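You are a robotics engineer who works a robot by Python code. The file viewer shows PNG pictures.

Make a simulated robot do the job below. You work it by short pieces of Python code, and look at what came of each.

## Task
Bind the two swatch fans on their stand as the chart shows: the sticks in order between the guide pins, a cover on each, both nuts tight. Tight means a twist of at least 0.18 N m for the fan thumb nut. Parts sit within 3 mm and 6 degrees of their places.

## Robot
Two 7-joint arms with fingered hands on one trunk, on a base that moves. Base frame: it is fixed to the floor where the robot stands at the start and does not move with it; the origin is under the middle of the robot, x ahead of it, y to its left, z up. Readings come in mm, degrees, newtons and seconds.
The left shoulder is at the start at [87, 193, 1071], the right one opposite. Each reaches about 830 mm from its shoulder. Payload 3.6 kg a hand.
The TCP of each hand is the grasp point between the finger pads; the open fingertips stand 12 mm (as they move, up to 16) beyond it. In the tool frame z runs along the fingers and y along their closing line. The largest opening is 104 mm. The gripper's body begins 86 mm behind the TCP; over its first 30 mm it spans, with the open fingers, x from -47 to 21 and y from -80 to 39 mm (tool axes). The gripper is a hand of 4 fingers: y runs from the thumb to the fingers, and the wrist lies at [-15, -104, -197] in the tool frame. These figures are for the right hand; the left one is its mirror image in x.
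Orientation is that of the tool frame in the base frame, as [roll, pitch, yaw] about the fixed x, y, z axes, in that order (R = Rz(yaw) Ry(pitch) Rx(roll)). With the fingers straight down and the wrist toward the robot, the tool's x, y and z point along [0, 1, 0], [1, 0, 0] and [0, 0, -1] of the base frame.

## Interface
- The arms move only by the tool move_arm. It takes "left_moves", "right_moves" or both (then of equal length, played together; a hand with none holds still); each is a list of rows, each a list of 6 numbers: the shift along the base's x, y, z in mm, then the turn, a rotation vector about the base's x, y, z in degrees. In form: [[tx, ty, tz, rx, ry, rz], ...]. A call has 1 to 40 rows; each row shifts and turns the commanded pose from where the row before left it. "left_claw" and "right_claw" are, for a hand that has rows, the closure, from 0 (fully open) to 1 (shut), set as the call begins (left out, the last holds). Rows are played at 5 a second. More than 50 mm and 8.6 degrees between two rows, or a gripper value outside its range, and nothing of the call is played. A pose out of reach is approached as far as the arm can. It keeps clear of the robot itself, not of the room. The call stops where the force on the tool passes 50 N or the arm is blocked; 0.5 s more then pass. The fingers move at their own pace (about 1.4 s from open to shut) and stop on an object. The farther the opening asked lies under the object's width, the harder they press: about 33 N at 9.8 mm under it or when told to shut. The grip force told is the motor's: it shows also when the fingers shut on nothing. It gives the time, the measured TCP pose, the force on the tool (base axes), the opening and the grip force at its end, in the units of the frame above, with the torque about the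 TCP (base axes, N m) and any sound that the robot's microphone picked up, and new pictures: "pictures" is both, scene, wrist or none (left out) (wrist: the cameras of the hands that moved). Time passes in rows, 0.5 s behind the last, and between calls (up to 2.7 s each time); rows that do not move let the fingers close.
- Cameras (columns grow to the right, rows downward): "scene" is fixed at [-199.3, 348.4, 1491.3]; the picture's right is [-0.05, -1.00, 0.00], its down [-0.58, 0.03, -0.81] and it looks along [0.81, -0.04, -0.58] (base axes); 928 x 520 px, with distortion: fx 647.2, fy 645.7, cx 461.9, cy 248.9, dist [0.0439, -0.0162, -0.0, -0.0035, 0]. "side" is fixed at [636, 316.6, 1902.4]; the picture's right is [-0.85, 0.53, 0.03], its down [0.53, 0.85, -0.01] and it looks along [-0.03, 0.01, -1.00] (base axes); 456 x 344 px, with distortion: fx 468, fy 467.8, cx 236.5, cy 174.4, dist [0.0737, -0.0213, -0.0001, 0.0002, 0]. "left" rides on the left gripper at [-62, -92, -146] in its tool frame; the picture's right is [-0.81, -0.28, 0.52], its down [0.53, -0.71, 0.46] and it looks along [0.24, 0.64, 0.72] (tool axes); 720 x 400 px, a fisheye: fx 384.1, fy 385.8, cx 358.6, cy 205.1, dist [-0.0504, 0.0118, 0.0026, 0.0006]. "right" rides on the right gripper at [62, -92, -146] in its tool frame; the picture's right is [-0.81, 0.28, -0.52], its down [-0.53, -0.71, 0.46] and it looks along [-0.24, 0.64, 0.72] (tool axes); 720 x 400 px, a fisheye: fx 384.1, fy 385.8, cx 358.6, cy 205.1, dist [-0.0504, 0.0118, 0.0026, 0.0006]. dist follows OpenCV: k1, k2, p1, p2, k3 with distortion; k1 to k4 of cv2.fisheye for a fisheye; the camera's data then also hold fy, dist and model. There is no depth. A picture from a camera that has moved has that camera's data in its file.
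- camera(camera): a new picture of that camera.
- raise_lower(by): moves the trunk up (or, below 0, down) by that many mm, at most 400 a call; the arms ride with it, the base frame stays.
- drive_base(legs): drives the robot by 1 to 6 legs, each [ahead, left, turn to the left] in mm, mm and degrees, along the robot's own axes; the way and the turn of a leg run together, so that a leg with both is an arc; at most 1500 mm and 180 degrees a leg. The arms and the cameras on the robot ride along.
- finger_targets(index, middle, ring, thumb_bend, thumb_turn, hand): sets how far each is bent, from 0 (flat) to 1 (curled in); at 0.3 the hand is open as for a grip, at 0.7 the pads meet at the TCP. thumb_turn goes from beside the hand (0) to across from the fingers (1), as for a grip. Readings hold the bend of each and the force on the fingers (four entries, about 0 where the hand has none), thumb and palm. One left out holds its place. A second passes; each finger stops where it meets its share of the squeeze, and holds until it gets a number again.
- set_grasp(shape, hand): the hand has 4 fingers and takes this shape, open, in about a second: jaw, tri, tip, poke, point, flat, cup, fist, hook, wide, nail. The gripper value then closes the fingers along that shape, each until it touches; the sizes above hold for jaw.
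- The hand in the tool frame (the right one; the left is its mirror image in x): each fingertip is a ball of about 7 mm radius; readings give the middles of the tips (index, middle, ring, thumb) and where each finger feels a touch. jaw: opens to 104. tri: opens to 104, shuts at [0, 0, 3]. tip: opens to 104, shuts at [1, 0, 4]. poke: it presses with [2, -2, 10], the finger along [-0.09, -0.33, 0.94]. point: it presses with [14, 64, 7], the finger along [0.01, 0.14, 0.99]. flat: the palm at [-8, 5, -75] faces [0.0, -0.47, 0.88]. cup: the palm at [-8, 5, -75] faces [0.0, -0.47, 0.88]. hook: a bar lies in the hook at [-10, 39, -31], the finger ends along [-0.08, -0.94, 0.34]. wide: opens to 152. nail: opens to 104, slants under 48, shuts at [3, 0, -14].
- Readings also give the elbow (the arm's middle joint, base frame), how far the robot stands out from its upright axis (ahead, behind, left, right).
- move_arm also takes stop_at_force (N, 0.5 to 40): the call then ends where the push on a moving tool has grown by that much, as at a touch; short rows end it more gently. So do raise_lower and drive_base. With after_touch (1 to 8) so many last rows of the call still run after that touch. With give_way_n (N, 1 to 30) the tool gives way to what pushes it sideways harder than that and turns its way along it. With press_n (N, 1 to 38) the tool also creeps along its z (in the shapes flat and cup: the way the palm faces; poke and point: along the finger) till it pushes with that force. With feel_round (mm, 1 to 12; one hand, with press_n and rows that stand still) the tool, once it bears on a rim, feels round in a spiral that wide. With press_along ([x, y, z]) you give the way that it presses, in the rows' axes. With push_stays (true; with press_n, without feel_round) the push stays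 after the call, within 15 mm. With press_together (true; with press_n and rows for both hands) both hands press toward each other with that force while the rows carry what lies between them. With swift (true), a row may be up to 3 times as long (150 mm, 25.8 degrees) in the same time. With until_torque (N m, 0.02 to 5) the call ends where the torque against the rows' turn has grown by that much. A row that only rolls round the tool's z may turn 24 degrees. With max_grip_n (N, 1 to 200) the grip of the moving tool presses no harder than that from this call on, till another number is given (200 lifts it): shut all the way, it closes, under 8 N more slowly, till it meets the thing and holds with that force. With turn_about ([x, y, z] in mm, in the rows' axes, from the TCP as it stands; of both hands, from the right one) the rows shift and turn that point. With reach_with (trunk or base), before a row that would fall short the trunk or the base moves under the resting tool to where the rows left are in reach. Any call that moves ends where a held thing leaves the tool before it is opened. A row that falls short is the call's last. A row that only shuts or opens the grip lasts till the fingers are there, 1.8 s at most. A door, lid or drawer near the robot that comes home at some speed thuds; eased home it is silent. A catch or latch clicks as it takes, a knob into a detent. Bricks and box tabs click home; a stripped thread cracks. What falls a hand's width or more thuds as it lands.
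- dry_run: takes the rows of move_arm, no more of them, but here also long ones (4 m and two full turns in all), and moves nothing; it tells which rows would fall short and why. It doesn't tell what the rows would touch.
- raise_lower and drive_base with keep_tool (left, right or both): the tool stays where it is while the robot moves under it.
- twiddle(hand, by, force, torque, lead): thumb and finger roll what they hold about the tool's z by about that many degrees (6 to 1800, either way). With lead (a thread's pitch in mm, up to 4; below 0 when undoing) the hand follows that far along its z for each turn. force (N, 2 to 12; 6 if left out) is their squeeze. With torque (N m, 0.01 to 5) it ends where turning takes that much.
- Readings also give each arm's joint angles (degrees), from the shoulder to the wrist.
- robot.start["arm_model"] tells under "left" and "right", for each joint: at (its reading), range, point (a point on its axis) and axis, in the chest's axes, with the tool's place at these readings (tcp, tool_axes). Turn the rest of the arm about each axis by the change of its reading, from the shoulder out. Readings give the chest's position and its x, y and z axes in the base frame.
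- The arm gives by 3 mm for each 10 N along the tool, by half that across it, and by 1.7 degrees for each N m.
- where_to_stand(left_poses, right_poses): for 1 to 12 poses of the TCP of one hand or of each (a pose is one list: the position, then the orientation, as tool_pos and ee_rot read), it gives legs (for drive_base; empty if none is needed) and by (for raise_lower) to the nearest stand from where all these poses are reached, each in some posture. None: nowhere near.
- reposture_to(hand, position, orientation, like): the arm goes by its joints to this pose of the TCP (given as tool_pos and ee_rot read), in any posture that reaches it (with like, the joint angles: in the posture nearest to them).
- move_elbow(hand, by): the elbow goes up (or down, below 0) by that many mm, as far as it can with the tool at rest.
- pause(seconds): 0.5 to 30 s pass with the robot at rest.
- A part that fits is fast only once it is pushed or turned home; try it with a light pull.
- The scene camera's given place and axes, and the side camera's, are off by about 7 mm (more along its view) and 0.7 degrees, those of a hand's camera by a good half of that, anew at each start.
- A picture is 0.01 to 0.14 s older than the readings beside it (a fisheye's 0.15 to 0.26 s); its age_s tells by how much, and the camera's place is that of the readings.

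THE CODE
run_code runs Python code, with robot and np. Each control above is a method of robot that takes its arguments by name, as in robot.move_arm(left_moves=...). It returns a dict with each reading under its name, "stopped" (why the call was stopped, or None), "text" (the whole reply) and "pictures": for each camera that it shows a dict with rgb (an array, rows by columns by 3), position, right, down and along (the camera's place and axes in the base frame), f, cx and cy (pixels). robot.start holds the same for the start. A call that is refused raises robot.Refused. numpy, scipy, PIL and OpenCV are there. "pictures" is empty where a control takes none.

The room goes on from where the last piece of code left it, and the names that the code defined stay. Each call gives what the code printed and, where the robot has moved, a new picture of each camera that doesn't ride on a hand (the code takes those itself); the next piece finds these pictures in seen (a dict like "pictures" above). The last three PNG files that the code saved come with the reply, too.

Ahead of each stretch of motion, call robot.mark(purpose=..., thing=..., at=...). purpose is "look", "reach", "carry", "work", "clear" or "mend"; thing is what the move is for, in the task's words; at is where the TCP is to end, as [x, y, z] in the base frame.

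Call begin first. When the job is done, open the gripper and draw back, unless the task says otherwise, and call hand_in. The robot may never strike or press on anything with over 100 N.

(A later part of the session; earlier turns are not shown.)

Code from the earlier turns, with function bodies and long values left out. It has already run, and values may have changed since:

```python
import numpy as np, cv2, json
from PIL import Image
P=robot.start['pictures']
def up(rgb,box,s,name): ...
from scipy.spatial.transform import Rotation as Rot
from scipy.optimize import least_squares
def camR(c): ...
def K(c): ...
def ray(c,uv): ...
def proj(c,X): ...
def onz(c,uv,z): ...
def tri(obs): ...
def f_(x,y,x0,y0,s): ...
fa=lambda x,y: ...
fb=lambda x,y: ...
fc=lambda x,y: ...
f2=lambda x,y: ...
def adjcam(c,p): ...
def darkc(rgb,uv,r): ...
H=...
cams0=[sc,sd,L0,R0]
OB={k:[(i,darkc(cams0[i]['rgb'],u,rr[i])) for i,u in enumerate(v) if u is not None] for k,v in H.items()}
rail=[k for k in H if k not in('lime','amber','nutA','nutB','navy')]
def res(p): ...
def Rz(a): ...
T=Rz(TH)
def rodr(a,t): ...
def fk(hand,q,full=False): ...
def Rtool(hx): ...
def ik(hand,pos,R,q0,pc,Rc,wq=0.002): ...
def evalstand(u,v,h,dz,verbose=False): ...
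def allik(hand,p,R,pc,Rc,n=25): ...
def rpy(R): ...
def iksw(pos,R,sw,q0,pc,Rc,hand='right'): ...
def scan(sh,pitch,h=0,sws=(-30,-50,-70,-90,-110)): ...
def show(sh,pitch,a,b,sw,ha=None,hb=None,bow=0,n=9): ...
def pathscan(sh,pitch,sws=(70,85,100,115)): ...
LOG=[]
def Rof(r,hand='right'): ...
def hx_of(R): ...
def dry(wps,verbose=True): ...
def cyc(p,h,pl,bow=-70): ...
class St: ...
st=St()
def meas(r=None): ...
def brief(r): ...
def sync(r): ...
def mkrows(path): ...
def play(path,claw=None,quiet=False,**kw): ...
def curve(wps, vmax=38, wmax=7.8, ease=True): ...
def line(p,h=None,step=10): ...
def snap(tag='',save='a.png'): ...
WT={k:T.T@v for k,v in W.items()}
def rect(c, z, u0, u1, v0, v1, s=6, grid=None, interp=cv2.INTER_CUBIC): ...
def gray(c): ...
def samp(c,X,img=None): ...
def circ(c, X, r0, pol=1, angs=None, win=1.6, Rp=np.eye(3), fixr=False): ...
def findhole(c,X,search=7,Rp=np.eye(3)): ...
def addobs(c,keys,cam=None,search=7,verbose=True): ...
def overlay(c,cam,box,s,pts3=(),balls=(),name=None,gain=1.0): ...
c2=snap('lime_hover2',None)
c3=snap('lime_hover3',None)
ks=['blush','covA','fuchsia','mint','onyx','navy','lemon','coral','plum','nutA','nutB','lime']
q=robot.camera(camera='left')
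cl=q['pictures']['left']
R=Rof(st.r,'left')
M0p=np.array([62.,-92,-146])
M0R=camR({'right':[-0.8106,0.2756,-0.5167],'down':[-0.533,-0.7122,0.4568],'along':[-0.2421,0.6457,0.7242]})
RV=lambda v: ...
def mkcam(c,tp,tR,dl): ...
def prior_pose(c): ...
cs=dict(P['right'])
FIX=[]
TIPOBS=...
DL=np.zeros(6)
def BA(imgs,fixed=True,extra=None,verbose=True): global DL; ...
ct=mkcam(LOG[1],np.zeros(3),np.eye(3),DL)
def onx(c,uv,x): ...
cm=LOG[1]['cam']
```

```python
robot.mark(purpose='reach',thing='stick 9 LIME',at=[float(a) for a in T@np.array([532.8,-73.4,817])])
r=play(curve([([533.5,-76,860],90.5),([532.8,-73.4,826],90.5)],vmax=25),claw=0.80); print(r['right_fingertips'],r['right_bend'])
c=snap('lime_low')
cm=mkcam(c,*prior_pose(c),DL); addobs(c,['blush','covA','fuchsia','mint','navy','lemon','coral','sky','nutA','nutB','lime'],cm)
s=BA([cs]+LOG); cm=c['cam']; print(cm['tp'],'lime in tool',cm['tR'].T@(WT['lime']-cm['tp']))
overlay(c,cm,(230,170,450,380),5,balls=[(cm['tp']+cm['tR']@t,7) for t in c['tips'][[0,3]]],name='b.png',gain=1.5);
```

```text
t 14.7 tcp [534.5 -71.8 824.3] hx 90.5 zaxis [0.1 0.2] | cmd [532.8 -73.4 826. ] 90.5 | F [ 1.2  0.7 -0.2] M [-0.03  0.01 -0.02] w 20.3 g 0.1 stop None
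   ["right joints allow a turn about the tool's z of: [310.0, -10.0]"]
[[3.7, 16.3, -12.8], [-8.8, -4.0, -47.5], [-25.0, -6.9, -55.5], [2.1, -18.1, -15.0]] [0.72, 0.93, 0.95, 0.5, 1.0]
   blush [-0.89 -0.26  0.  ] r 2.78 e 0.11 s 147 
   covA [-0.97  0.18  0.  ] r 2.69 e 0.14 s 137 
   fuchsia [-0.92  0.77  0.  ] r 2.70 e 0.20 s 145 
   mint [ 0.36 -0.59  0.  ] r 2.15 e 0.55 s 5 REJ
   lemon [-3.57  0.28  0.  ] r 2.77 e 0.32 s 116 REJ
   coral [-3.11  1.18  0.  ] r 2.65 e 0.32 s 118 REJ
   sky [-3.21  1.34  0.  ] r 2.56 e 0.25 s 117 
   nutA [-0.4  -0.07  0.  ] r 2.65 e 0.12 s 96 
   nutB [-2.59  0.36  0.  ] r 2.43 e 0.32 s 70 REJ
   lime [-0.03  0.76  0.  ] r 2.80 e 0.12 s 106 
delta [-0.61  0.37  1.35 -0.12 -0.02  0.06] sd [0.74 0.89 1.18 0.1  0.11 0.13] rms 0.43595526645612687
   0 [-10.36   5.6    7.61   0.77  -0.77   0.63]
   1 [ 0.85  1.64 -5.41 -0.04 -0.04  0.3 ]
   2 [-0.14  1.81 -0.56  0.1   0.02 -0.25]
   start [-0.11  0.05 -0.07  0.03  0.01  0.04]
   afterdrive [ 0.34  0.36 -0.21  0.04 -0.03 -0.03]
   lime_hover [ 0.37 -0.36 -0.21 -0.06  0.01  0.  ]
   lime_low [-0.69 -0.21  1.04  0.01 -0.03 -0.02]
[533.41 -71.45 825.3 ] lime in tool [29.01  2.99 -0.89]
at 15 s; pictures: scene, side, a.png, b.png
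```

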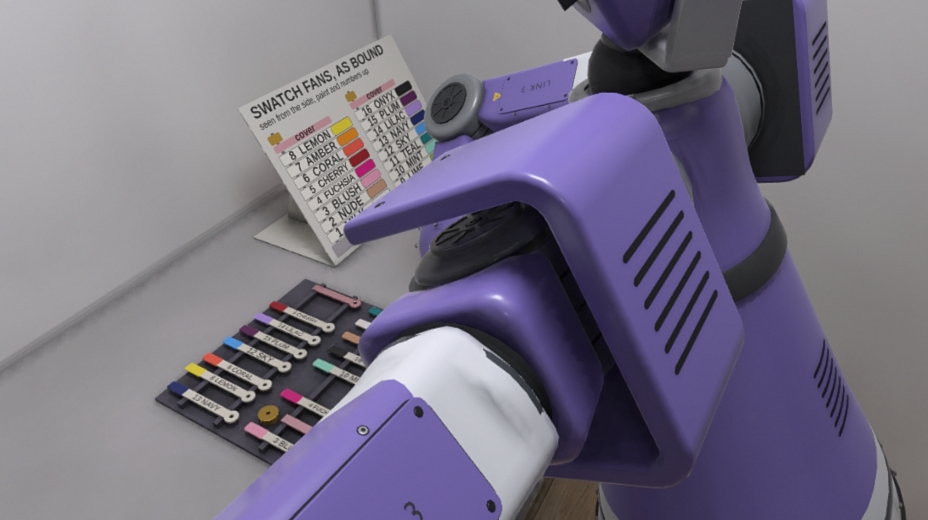

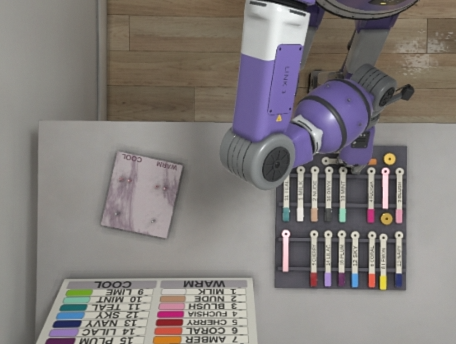

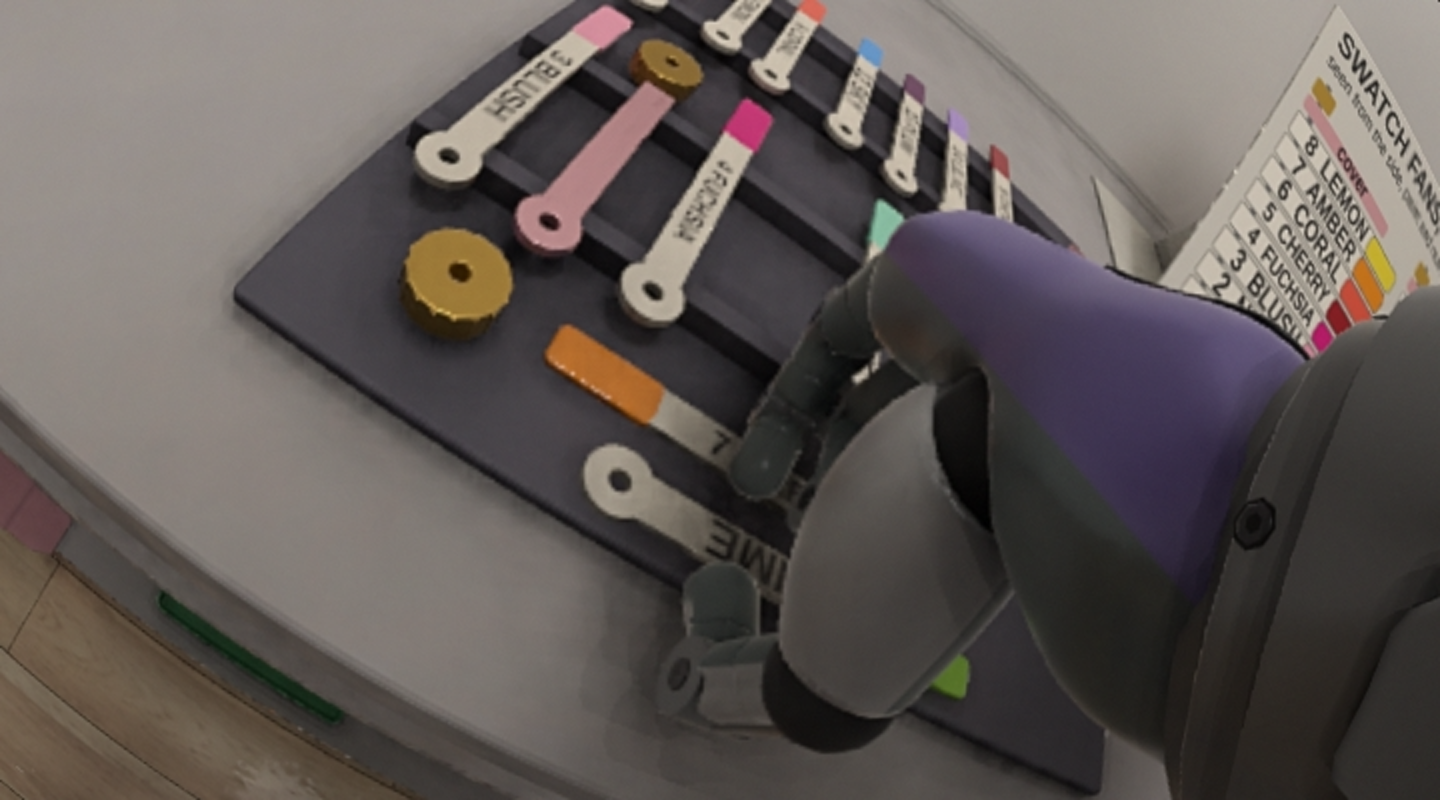

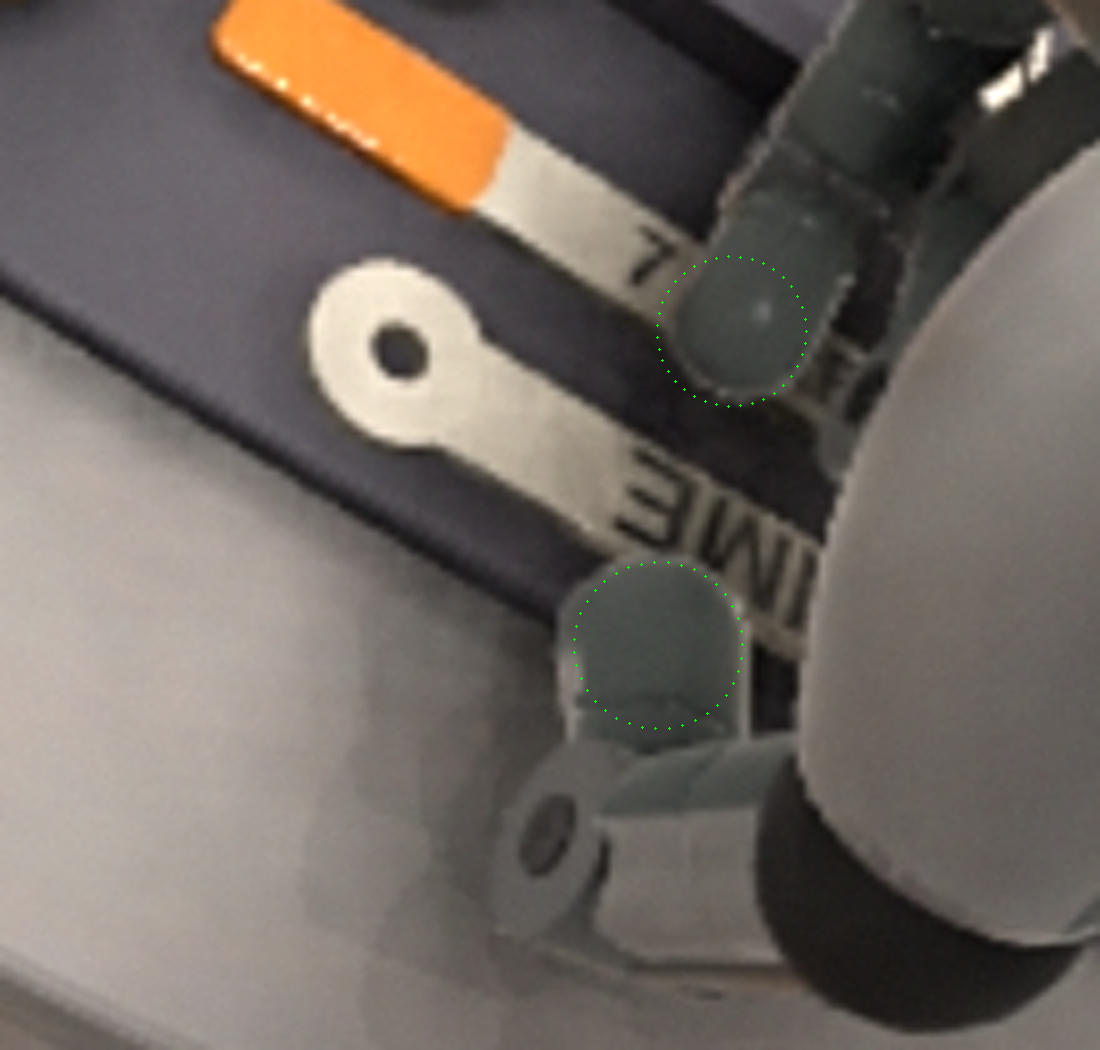

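```python
def still(n): return [[0.]*6 for _ in range(n)]
def raw(rows,**kw):
    r=robot.move_arm(right_moves=rows,**kw); st.r=r; return r
r=raw(still(5),press_n=3); brief(r); print(r['right_fingertips'],r['right_finger forces']); print([k for k in r if 'touch' in k or 'mean' in k])
c=snap('lime_press',None); cm=mkcam(c,*prior_pose(c),DL); addobs(c,['blush','covA','fuchsia','nutA','lime'],cm)
overlay(c,cm,(230,170,450,380),5,name='b.png',gain=1.5);
```

```text
t 16.1 tcp [533.3 -71.3 821.4] hx 90.5 zaxis [0.2 0.3] | cmd [532.8 -73.4 826. ] 90.5 | F [ 0.4 -0.5  3.5] M [-0.01 -0.08  0.  ] w 20.6 g 0.1 stop None
   ["right joints allow a turn about the tool's z of: [310.0, -10.0]"]
[[3.0, 16.4, -14.4], [-8.8, -4.0, -47.5], [-25.0, -6.9, -55.5], [2.1, -18.1, -15.0]] [3.0, 0.1, 0.1, 0.1, 0.0, 0.1]
['left_mean force', 'right_mean force', 'right_touch']
   blush [1.5  1.09 0.  ] r 2.79 e 0.11 s 141 
   covA [1.46 0.69 0.  ] r 2.73 e 0.12 s 134 
   fuchsia [1.52 0.32 0.  ] r 2.84 e 0.17 s 140 
   nutA [1.12 0.8  0.  ] r 2.76 e 0.13 s 88 
   lime [0.87 0.12 0.  ] r 2.83 e 0.11 s 109
at 16 s; pictures: scene, side, b.png
```

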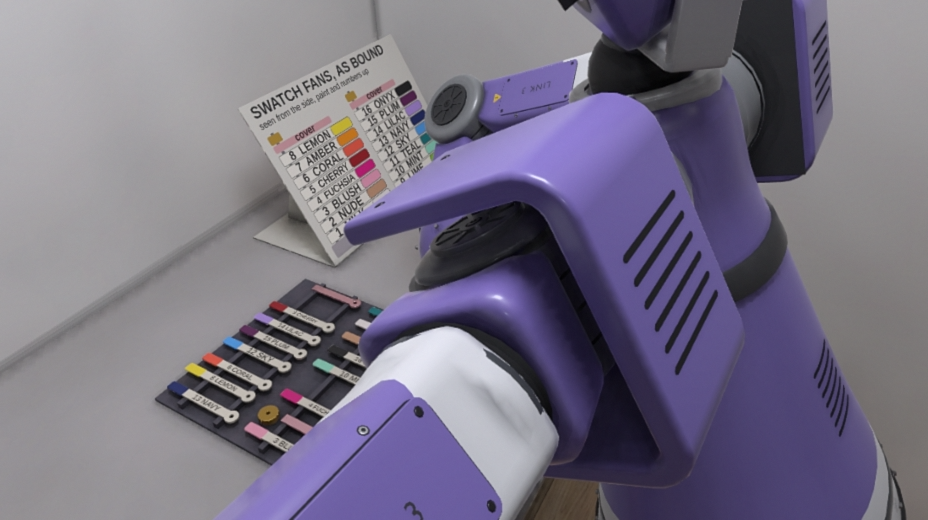

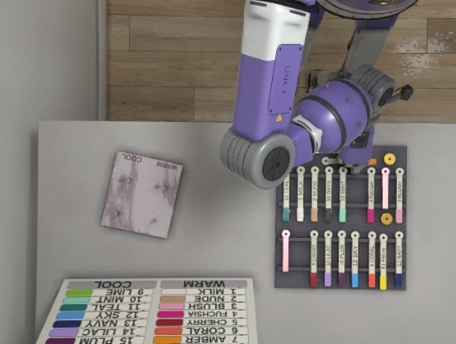

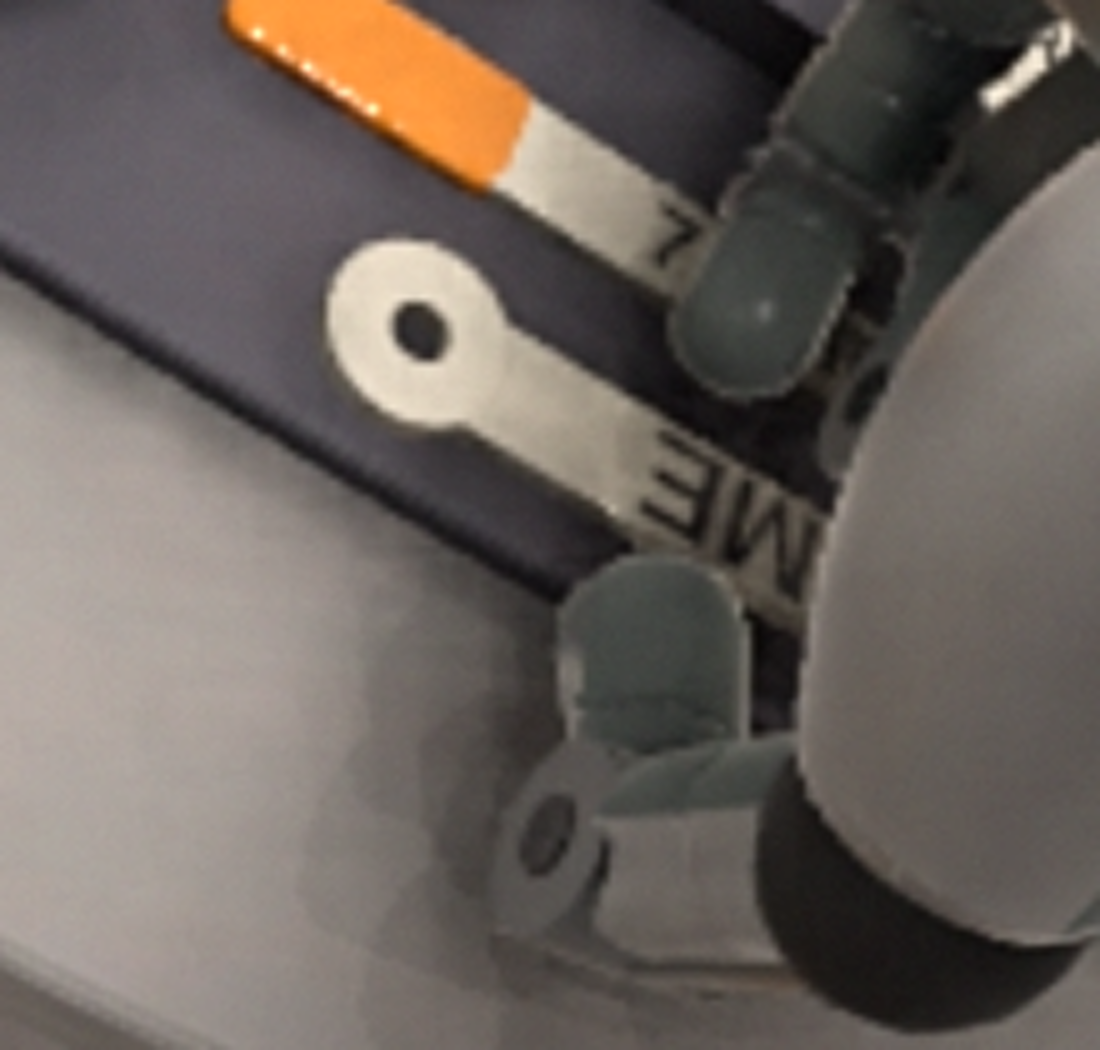

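```python
print(r['right_touch'],r['right_mean force'])
s=BA([cs]+LOG); cm=c['cam']; print(cm['tp'],'lime in tool',cm['tR'].T@(WT['lime']-cm['tp']), WT['lime'],WT['nutA'],WT['fuchsia'])
```

```text
[[5.7, 21.2, -7.5], None, None, None] [0.21, 0.17, 1.61]
delta [-0.53  0.11  0.96 -0.1  -0.    0.05] sd [0.72 0.84 1.14 0.1  0.1  0.12] rms 0.45049584392886255
   0 [-10.06   4.92   7.68   0.78  -0.76   0.64]
   1 [ 0.51  2.17 -6.64 -0.01 -0.03  0.31]
   2 [-0.39  1.92 -0.19  0.11  0.04 -0.24]
   start [-0.07  0.14 -0.03  0.04  0.01  0.05]
   afterdrive [ 0.21  0.36 -0.19  0.04 -0.02 -0.03]
   lime_hover [ 0.41 -0.24  0.15 -0.05 -0.01  0.01]
   lime_low [-0.74 -0.08  1.72  0.01 -0.04 -0.01]
   lime_press [ 0.05 -0.34 -0.76 -0.01  0.01 -0.02]
[533.58 -71.49 821.11] lime in tool [29.4   2.35 -6.29] [535.69 -42.1  827.53] [553.7   14.64 836.23] [582.64 -26.82 837.45]
at 16 s; pictures: none, as the robot has not moved
```

```python
r=raw([[0,0,2.0,0,0,0],[0]*6],right_claw=0.85); brief(r); print(r['right_fingertips'])
r=raw(still(5),press_n=3); brief(r); print(r['right_fingertips'],r['right_finger forces'],r.get('right_touch'))
c=snap('lime_press2',None); cm=mkcam(c,*prior_pose(c),DL); addobs(c,['blush','covA','fuchsia','nutA'],cm)
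s=BA([cs]+LOG,verbose=False); cm=c['cam']; X=findhole(cm,WT['lime'])[0]; print(cm['tp'],X,'lime in tool',cm['tR'].T@(X-cm['tp']))
overlay(c,cm,(230,170,450,380),5,name='b.png',gain=1.5);
```

```text
t 16.9 tcp [532.7 -72.7 821.9] hx 90.5 zaxis [0.1 0.2] | cmd [532.8 -73.4 826. ] 90.5 | F [ 0.3 -0.4  0.3] M [0.01 0.02 0.01] w 13.3 g 0.0 stop None
   ["right joints allow a turn about the tool's z of: [310.0, -10.0]"]
[[3.1, 12.1, -14.4], [-9.2, -3.7, -48.9], [-24.7, -7.4, -57.3], [2.8, -12.0, -15.6]]
t 18.0 tcp [534.3 -71.5 820.7] hx 90.4 zaxis [0.1 0.2] | cmd [532.8 -73.4 826. ] 90.5 | F [-0.1 -0.6  3.8] M [ 0.01 -0.09  0.01] w 16.1 g 0.1 stop None
   ["right joints allow a turn about the tool's z of: [310.0, -10.0]"]
[[2.7, 14.9, -13.8], [-9.1, -4.1, -47.1], [-25.0, -7.7, -55.3], [2.2, -16.4, -15.1]] [3.5, 0.0, 0.1, 0.0, 0.0, 0.0] [[3.9, 19.1, -7.4], None, None, None]
   blush [1.79 0.56 0.  ] r 2.78 e 0.15 s 162 
   covA [1.85 0.28 0.  ] r 2.77 e 0.17 s 152 
   fuchsia [1.96 0.19 0.  ] r 2.77 e 0.20 s 157 
   nutA [1.69 0.3  0.  ] r 2.70 e 0.14 s 105 
[533.61 -71.36 820.42] [535.54 -41.79 828.45] lime in tool [29.59  2.13 -7.93]
at 18 s; pictures: scene, side, b.png
```

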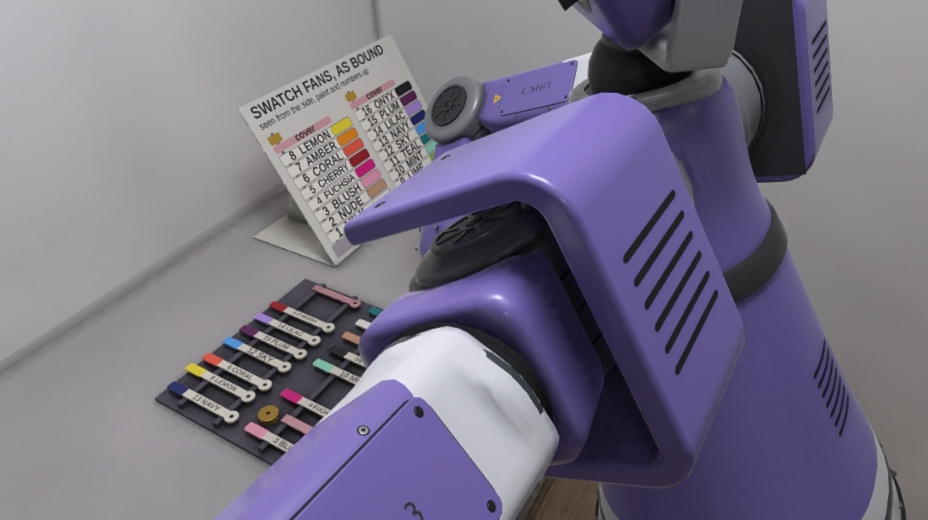

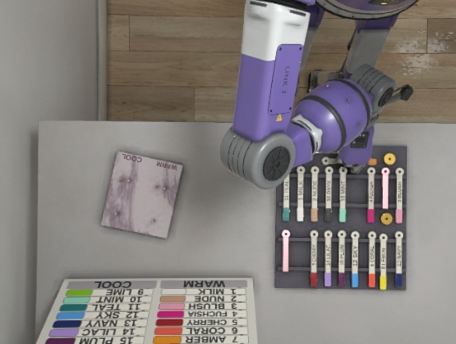

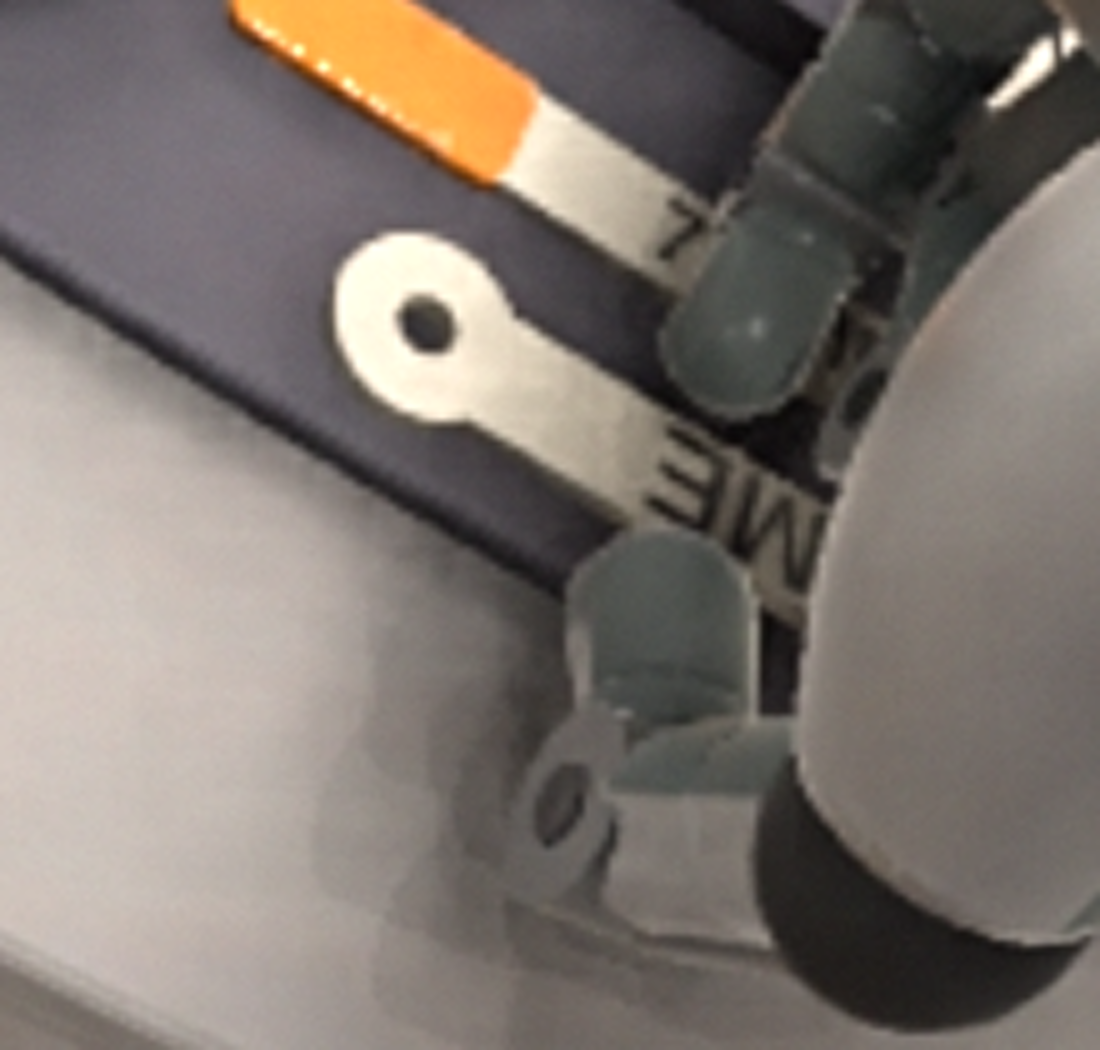

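```python
robot.mark(purpose='work',thing='stick 9 LIME',at=[float(a) for a in T@np.array([533,-72,819])])
r=raw(still(6),press_n=3,right_claw=0.89,max_grip_n=5); brief(r); print(r['right_fingertips'],r['right_finger forces'],r.get('right_touch'))
c=snap('lime_press3',None); cm=mkcam(c,*prior_pose(c),DL); addobs(c,['blush','covA','fuchsia','nutA'],cm)
def pitch32(X): return np.array([(np.linalg.norm(X['blush']-X['fuchsia'])-64)/.1,(np.linalg.norm(X['blush']-X['teal'])-256)/.2])
s=BA([cs]+LOG,extra=pitch32); cm=c['cam']; X=findhole(cm,WT['lime'])[0]; print(cm['tp'],X,'lime in tool',cm['tR'].T@(X-cm['tp']))
overlay(c,cm,(230,170,450,380),5,name='b.png',gain=1.5);
```

```text
t 19.9 tcp [532.4 -71.8 819. ] hx 90.4 zaxis [0.1 0.2] | cmd [532.8 -73.4 826. ] 90.5 | F [ 0.7 -0.6  4.1] M [ 0.   -0.09 -0.02] w 9.8 g 1.6 stop None
   ["right joints allow a turn about the tool's z of: [310.0, -10.0]"]
[[3.4, 10.4, -14.6], [-7.5, -4.6, -49.9], [-24.5, -7.4, -57.9], [1.5, -11.7, -14.6]] [3.8, 0.0, 0.0, 0.0, 0.4, 0.0] [[1.4, 18.4, -8.7], None, None, [-1.9, -5.5, -7.9]]
   blush [-0.87 -0.29  0.  ] r 2.71 e 0.12 s 145 
   covA [-0.91 -0.12  0.  ] r 2.63 e 0.12 s 142 
   fuchsia [-0.87 -0.09  0.  ] r 2.75 e 0.16 s 144 
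   nutA [-0.84 -0.14  0.  ] r 2.73 e 0.10 s 93 
delta [-0.55  0.09  0.99 -0.12  0.01  0.05] sd [0.67 0.76 0.99 0.09 0.1  0.12] rms 0.45420992214788214
   0 [-10.08   5.11   8.01   0.78  -0.76   0.64]
   1 [ 0.54  2.05 -6.19 -0.01 -0.04  0.31]
   2 [-0.3   1.99  0.04  0.11  0.03 -0.24]
   start [-0.06  0.14  0.    0.03  0.    0.05]
   afterdrive [ 0.3   0.36 -0.11  0.04 -0.03 -0.04]
   lime_hover [ 0.52 -0.22  0.26 -0.05 -0.01  0.02]
   lime_low [-0.65 -0.04  1.86  0.01 -0.03 -0.01]
   lime_press [ 0.14 -0.3  -0.62 -0.02  0.01 -0.01]
   lime_press2 [-1.   -0.17 -0.58 -0.    0.01 -0.02]
   lime_press3 [0.28 0.09 0.16 0.01 0.   0.  ]
[533.01 -71.44 819.54] [532.85 -41.71 827.57] lime in tool [29.76  0.07 -7.93]
at 20 s; pictures: scene, side, b.png
```

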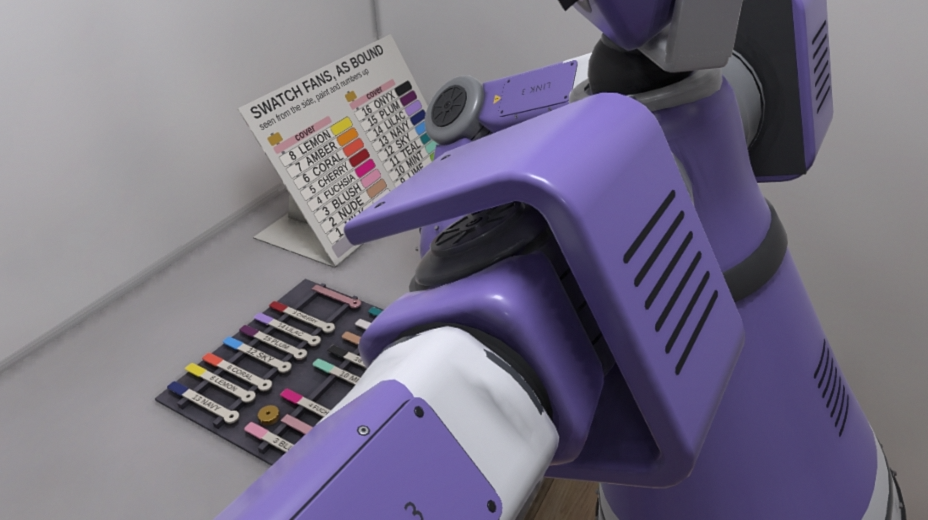

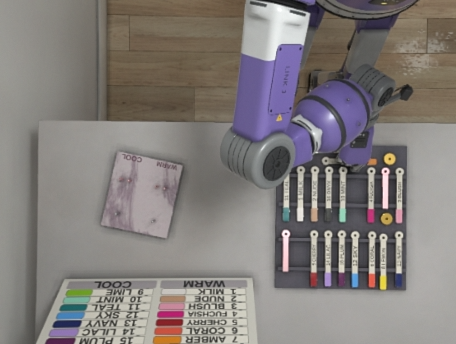

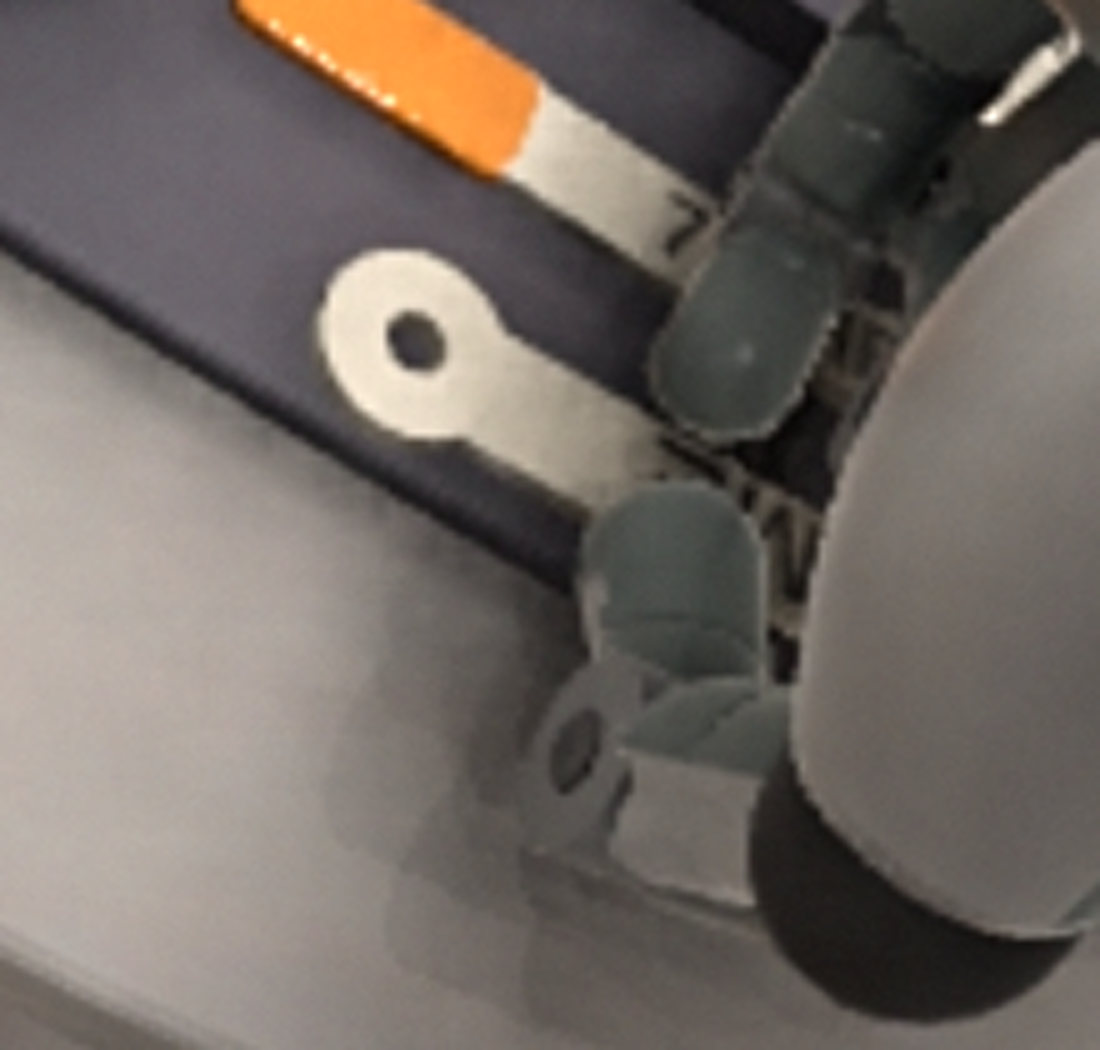

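```python
r=raw(still(4),press_n=3,right_claw=1.0,max_grip_n=5); brief(r); print(r['right_fingertips'],r['right_finger forces'],r.get('right_touch'))
c=snap('lime_shut',None); cm=mkcam(c,*prior_pose(c),DL); ia=overlay(c,cm,(260,190,450,380),4,gain=1.5)
robot.mark(purpose='carry',thing='stick 9 LIME',at=[float(a) for a in T@np.array([657,-590,826])])
r=raw([[0,0,4,0,0,0],[0,0,8,0,0,0],[0,0,8,0,0,0]]); brief(r); print(r['right_fingertips'],r['right_finger forces'],r.get('right_touch'))
c=snap('lime_lift','a.png'); ib=overlay(c,cm,(260,190,450,380),4,gain=1.5); Image.fromarray(np.hstack([ia,ib])).save('b.png')
```

```text
t 21.2 tcp [532.4 -71.5 819.2] hx 90.4 zaxis [-0.   0.2] | cmd [532.8 -73.4 826. ] 90.5 | F [-0.1  0.7  3.2] M [ 0.   -0.02  0.02] w 9.0 g 4.8 stop None
   ["right joints allow a turn about the tool's z of: [310.0, -10.0]"]
[[3.4, 10.4, -14.6], [-8.1, -3.3, -56.8], [-24.8, -5.2, -65.0], [2.8, -12.7, -14.3]] [5.3, 0.0, 0.0, 0.1, 3.6, 0.1] [[0.1, 11.0, -9.2], None, None, [-1.5, -5.4, -8.4]]
t 22.3 tcp [532.4 -72.  839. ] hx 90.4 zaxis [-0.1  0.2] | cmd [532.8 -73.4 826. ] 90.5 | F [ 0.4  0.1 -0.3] M [-0.02 -0.   -0.01] w 9.0 g 5.4 stop None
   ["right joints allow a turn about the tool's z of: [310.0, -20.0]"]
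[[3.4, 10.4, -14.6], [-8.1, -3.3, -56.8], [-24.8, -5.2, -65.0], [2.8, -12.7, -14.3]] [2.8, 0.0, 0.0, 0.1, 2.8, 0.0] [[-0.9, 5.2, -8.1], None, None, [-0.6, -5.7, -7.7]]
at 22 s; pictures: scene, side, a.png, b.png
```

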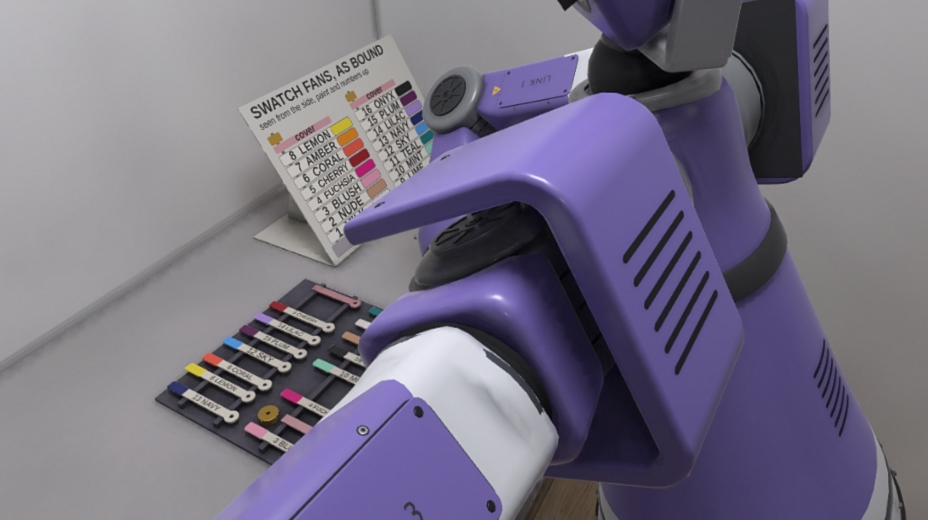

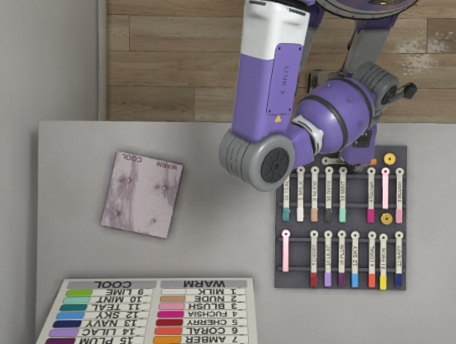

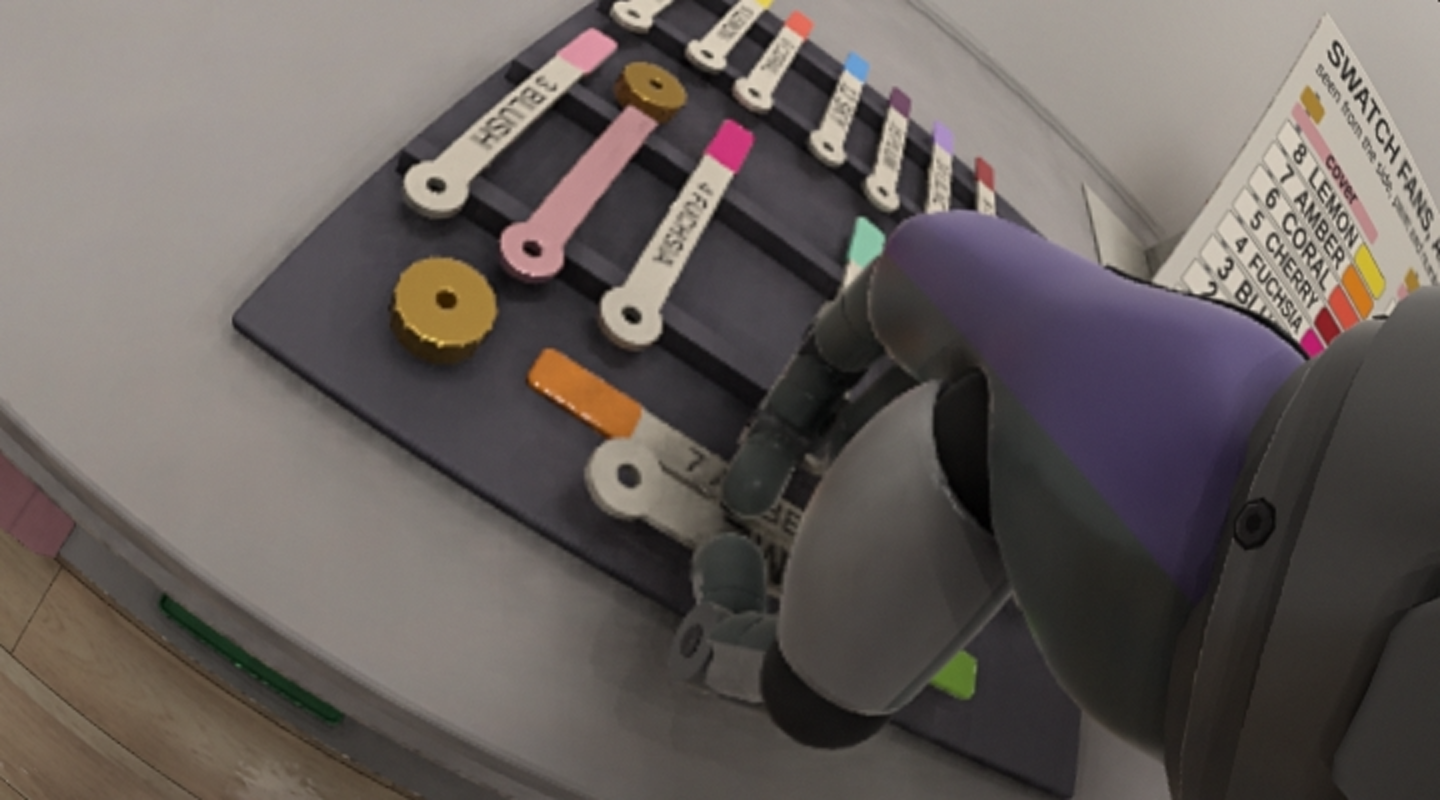

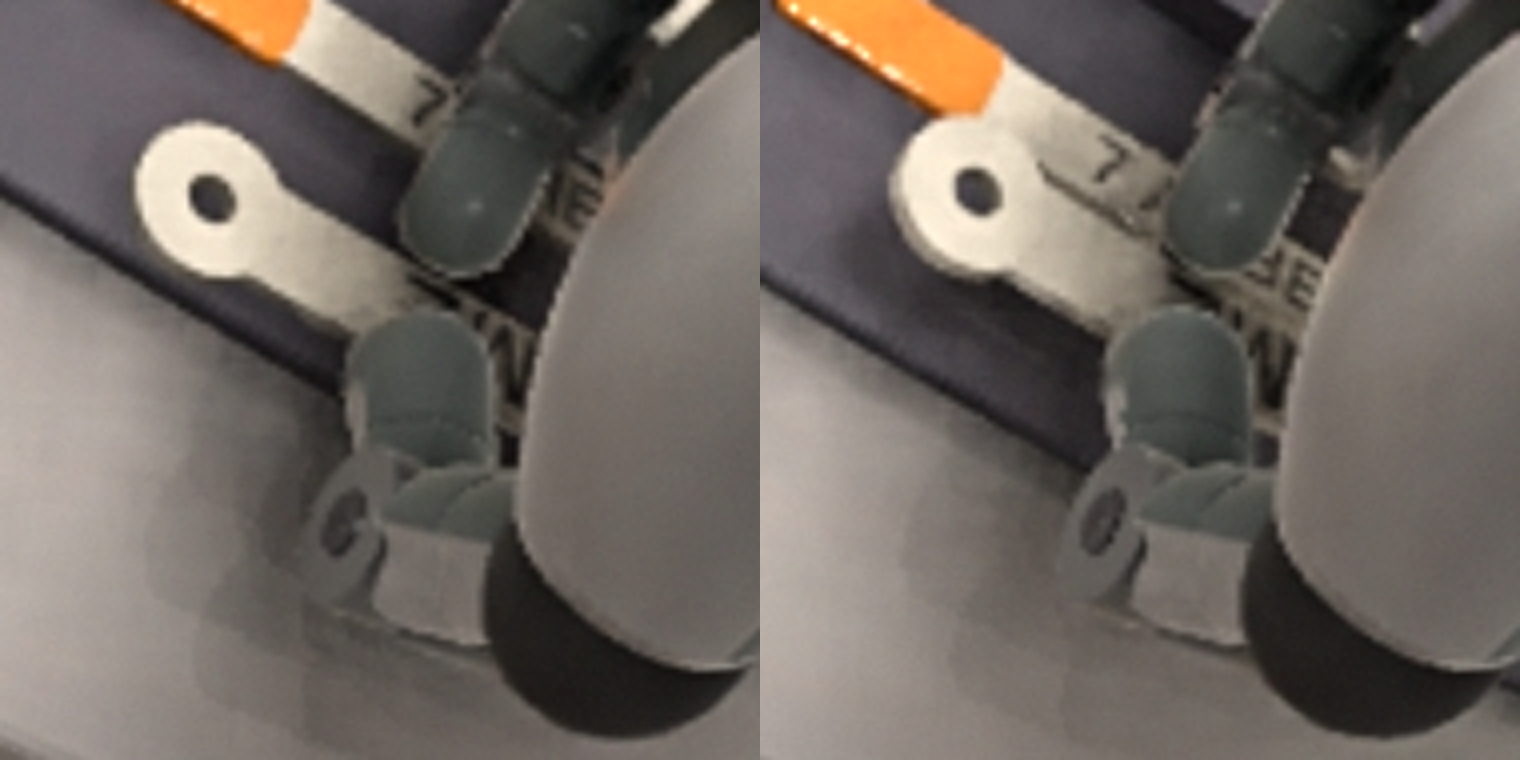

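```python
st.p=np.array([532.8,-73.4,839.5])
path=curve([([538,-95,880],86),([590,-300,925],42),([615,-500,925],-5)])
rows,_,_=mkrows(path); print(len(rows),robot.dry_run(right_moves=rows)['text'])
r=play(path); print(r['right_joint angles'],r['right_finger forces'])
c=snap('stand_way')
```

```text
15 every row is in reach
right fingertips at the last pose, as now bent (base frame): [[761.0, 247.0, 939.0], [743.0, 246.0, 982.0], [731.0, 234.0, 989.0], [743.0, 261.0, 940.0]]
t 25.6 tcp [ 614.7 -497.9  926.9] hx -5.0 zaxis [0.01 0.1 ] | cmd [ 615. -500.  925.] -5.0 | F [-0.5  0.   0.1] M [0.01 0.01 0.  ] w 8.9 g 4.8 stop None
   ["right joints allow a turn about the tool's z of: [240.0, -100.0]"]
[104.1, 68.4, -114.0, 113.1, -125.1, 95.5, -35.9] [3.4, 0.1, 0.0, 0.2, 3.3, 0.0]
at 26 s; pictures: scene, side, a.png
```

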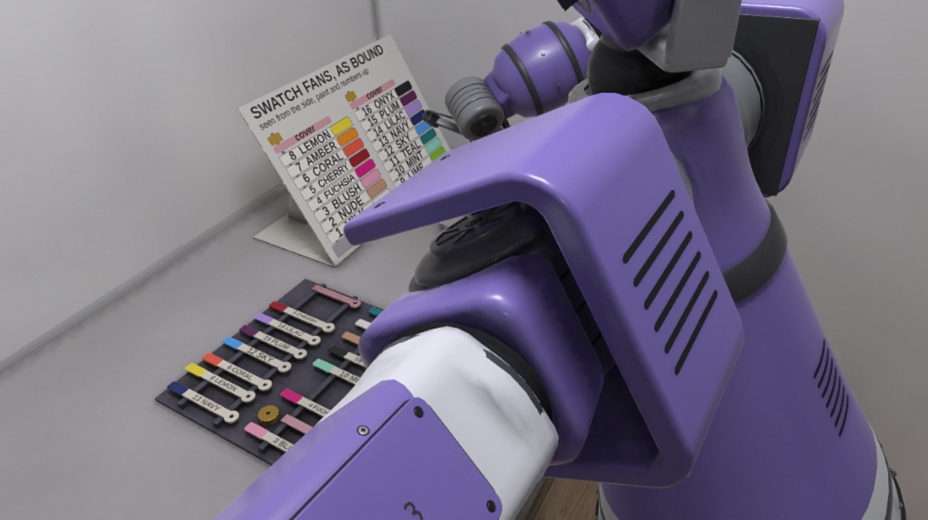

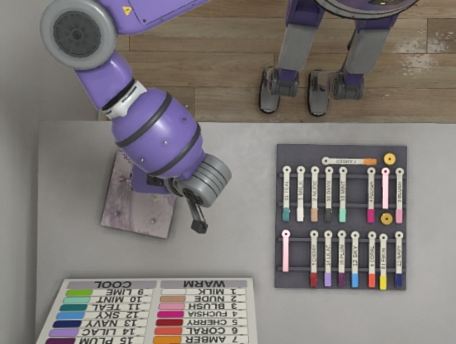

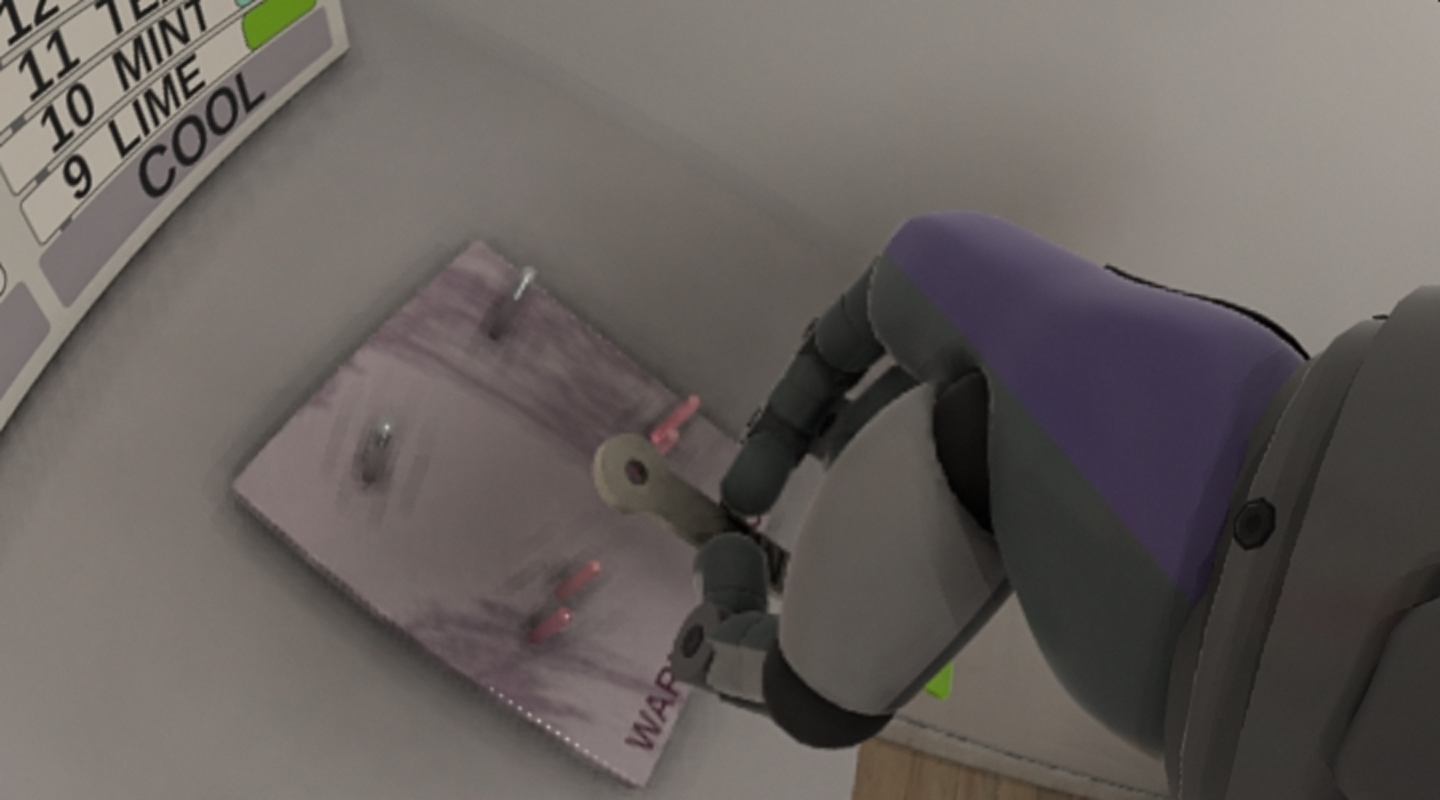

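```python
c=LOG[-1]; g=(np.clip(c['rgb']/170.,0,1)**.8*255).astype(np.uint8)
up(g,(160,120,380,340),6,'a.png')
ia=overlay(LOG[-2],cm,(430,305,510,365),8,gain=1.6); ib=overlay(c,cm,(430,305,510,365),8,gain=1.6)
ic=overlay(LOG[-2],cm,(285,205,365,275),8,gain=1.3); id_=overlay(c,cm,(285,205,365,275),8,gain=2)
Image.fromarray(np.vstack([np.hstack([ia,ib]),np.hstack([ic,id_])])).save('b.png')
ct=mkcam(c,np.zeros(3),np.eye(3),DL)
for pit in (0,5,10,15,20):
    Rp=RV([0,pit,0]); f=lambda x,y:np.array([0,0,-7.5])+Rp@np.array([x,y,-1.5])
    print(pit,'hole',f(29.3,0).round(1),proj(ct,f(29.3,0)),'end',proj(ct,f(-85.7,-6.7)),proj(ct,f(-85.7,6.7)))
```

```text
0 hole [29.3  0.  -9. ] [314.66 237.53] end [490.43 351.55] [493.05 330.31]
5 hole [ 29.1   0.  -11.5] [317.67 235.48] end [480.32 354.23] [483.22 333.42]
10 hole [ 28.6   0.  -14.1] [321.15 233.69] end [469.91 356.33] [473.08 335.93]
15 hole [ 27.9   0.  -16.5] [325.09 232.17] end [459.25 357.88] [462.69 337.85]
20 hole [ 27.    0.  -18.9] [329.46 230.94] end [448.38 358.89] [452.07 339.21]
at 26 s; pictures: a.png, b.png
```

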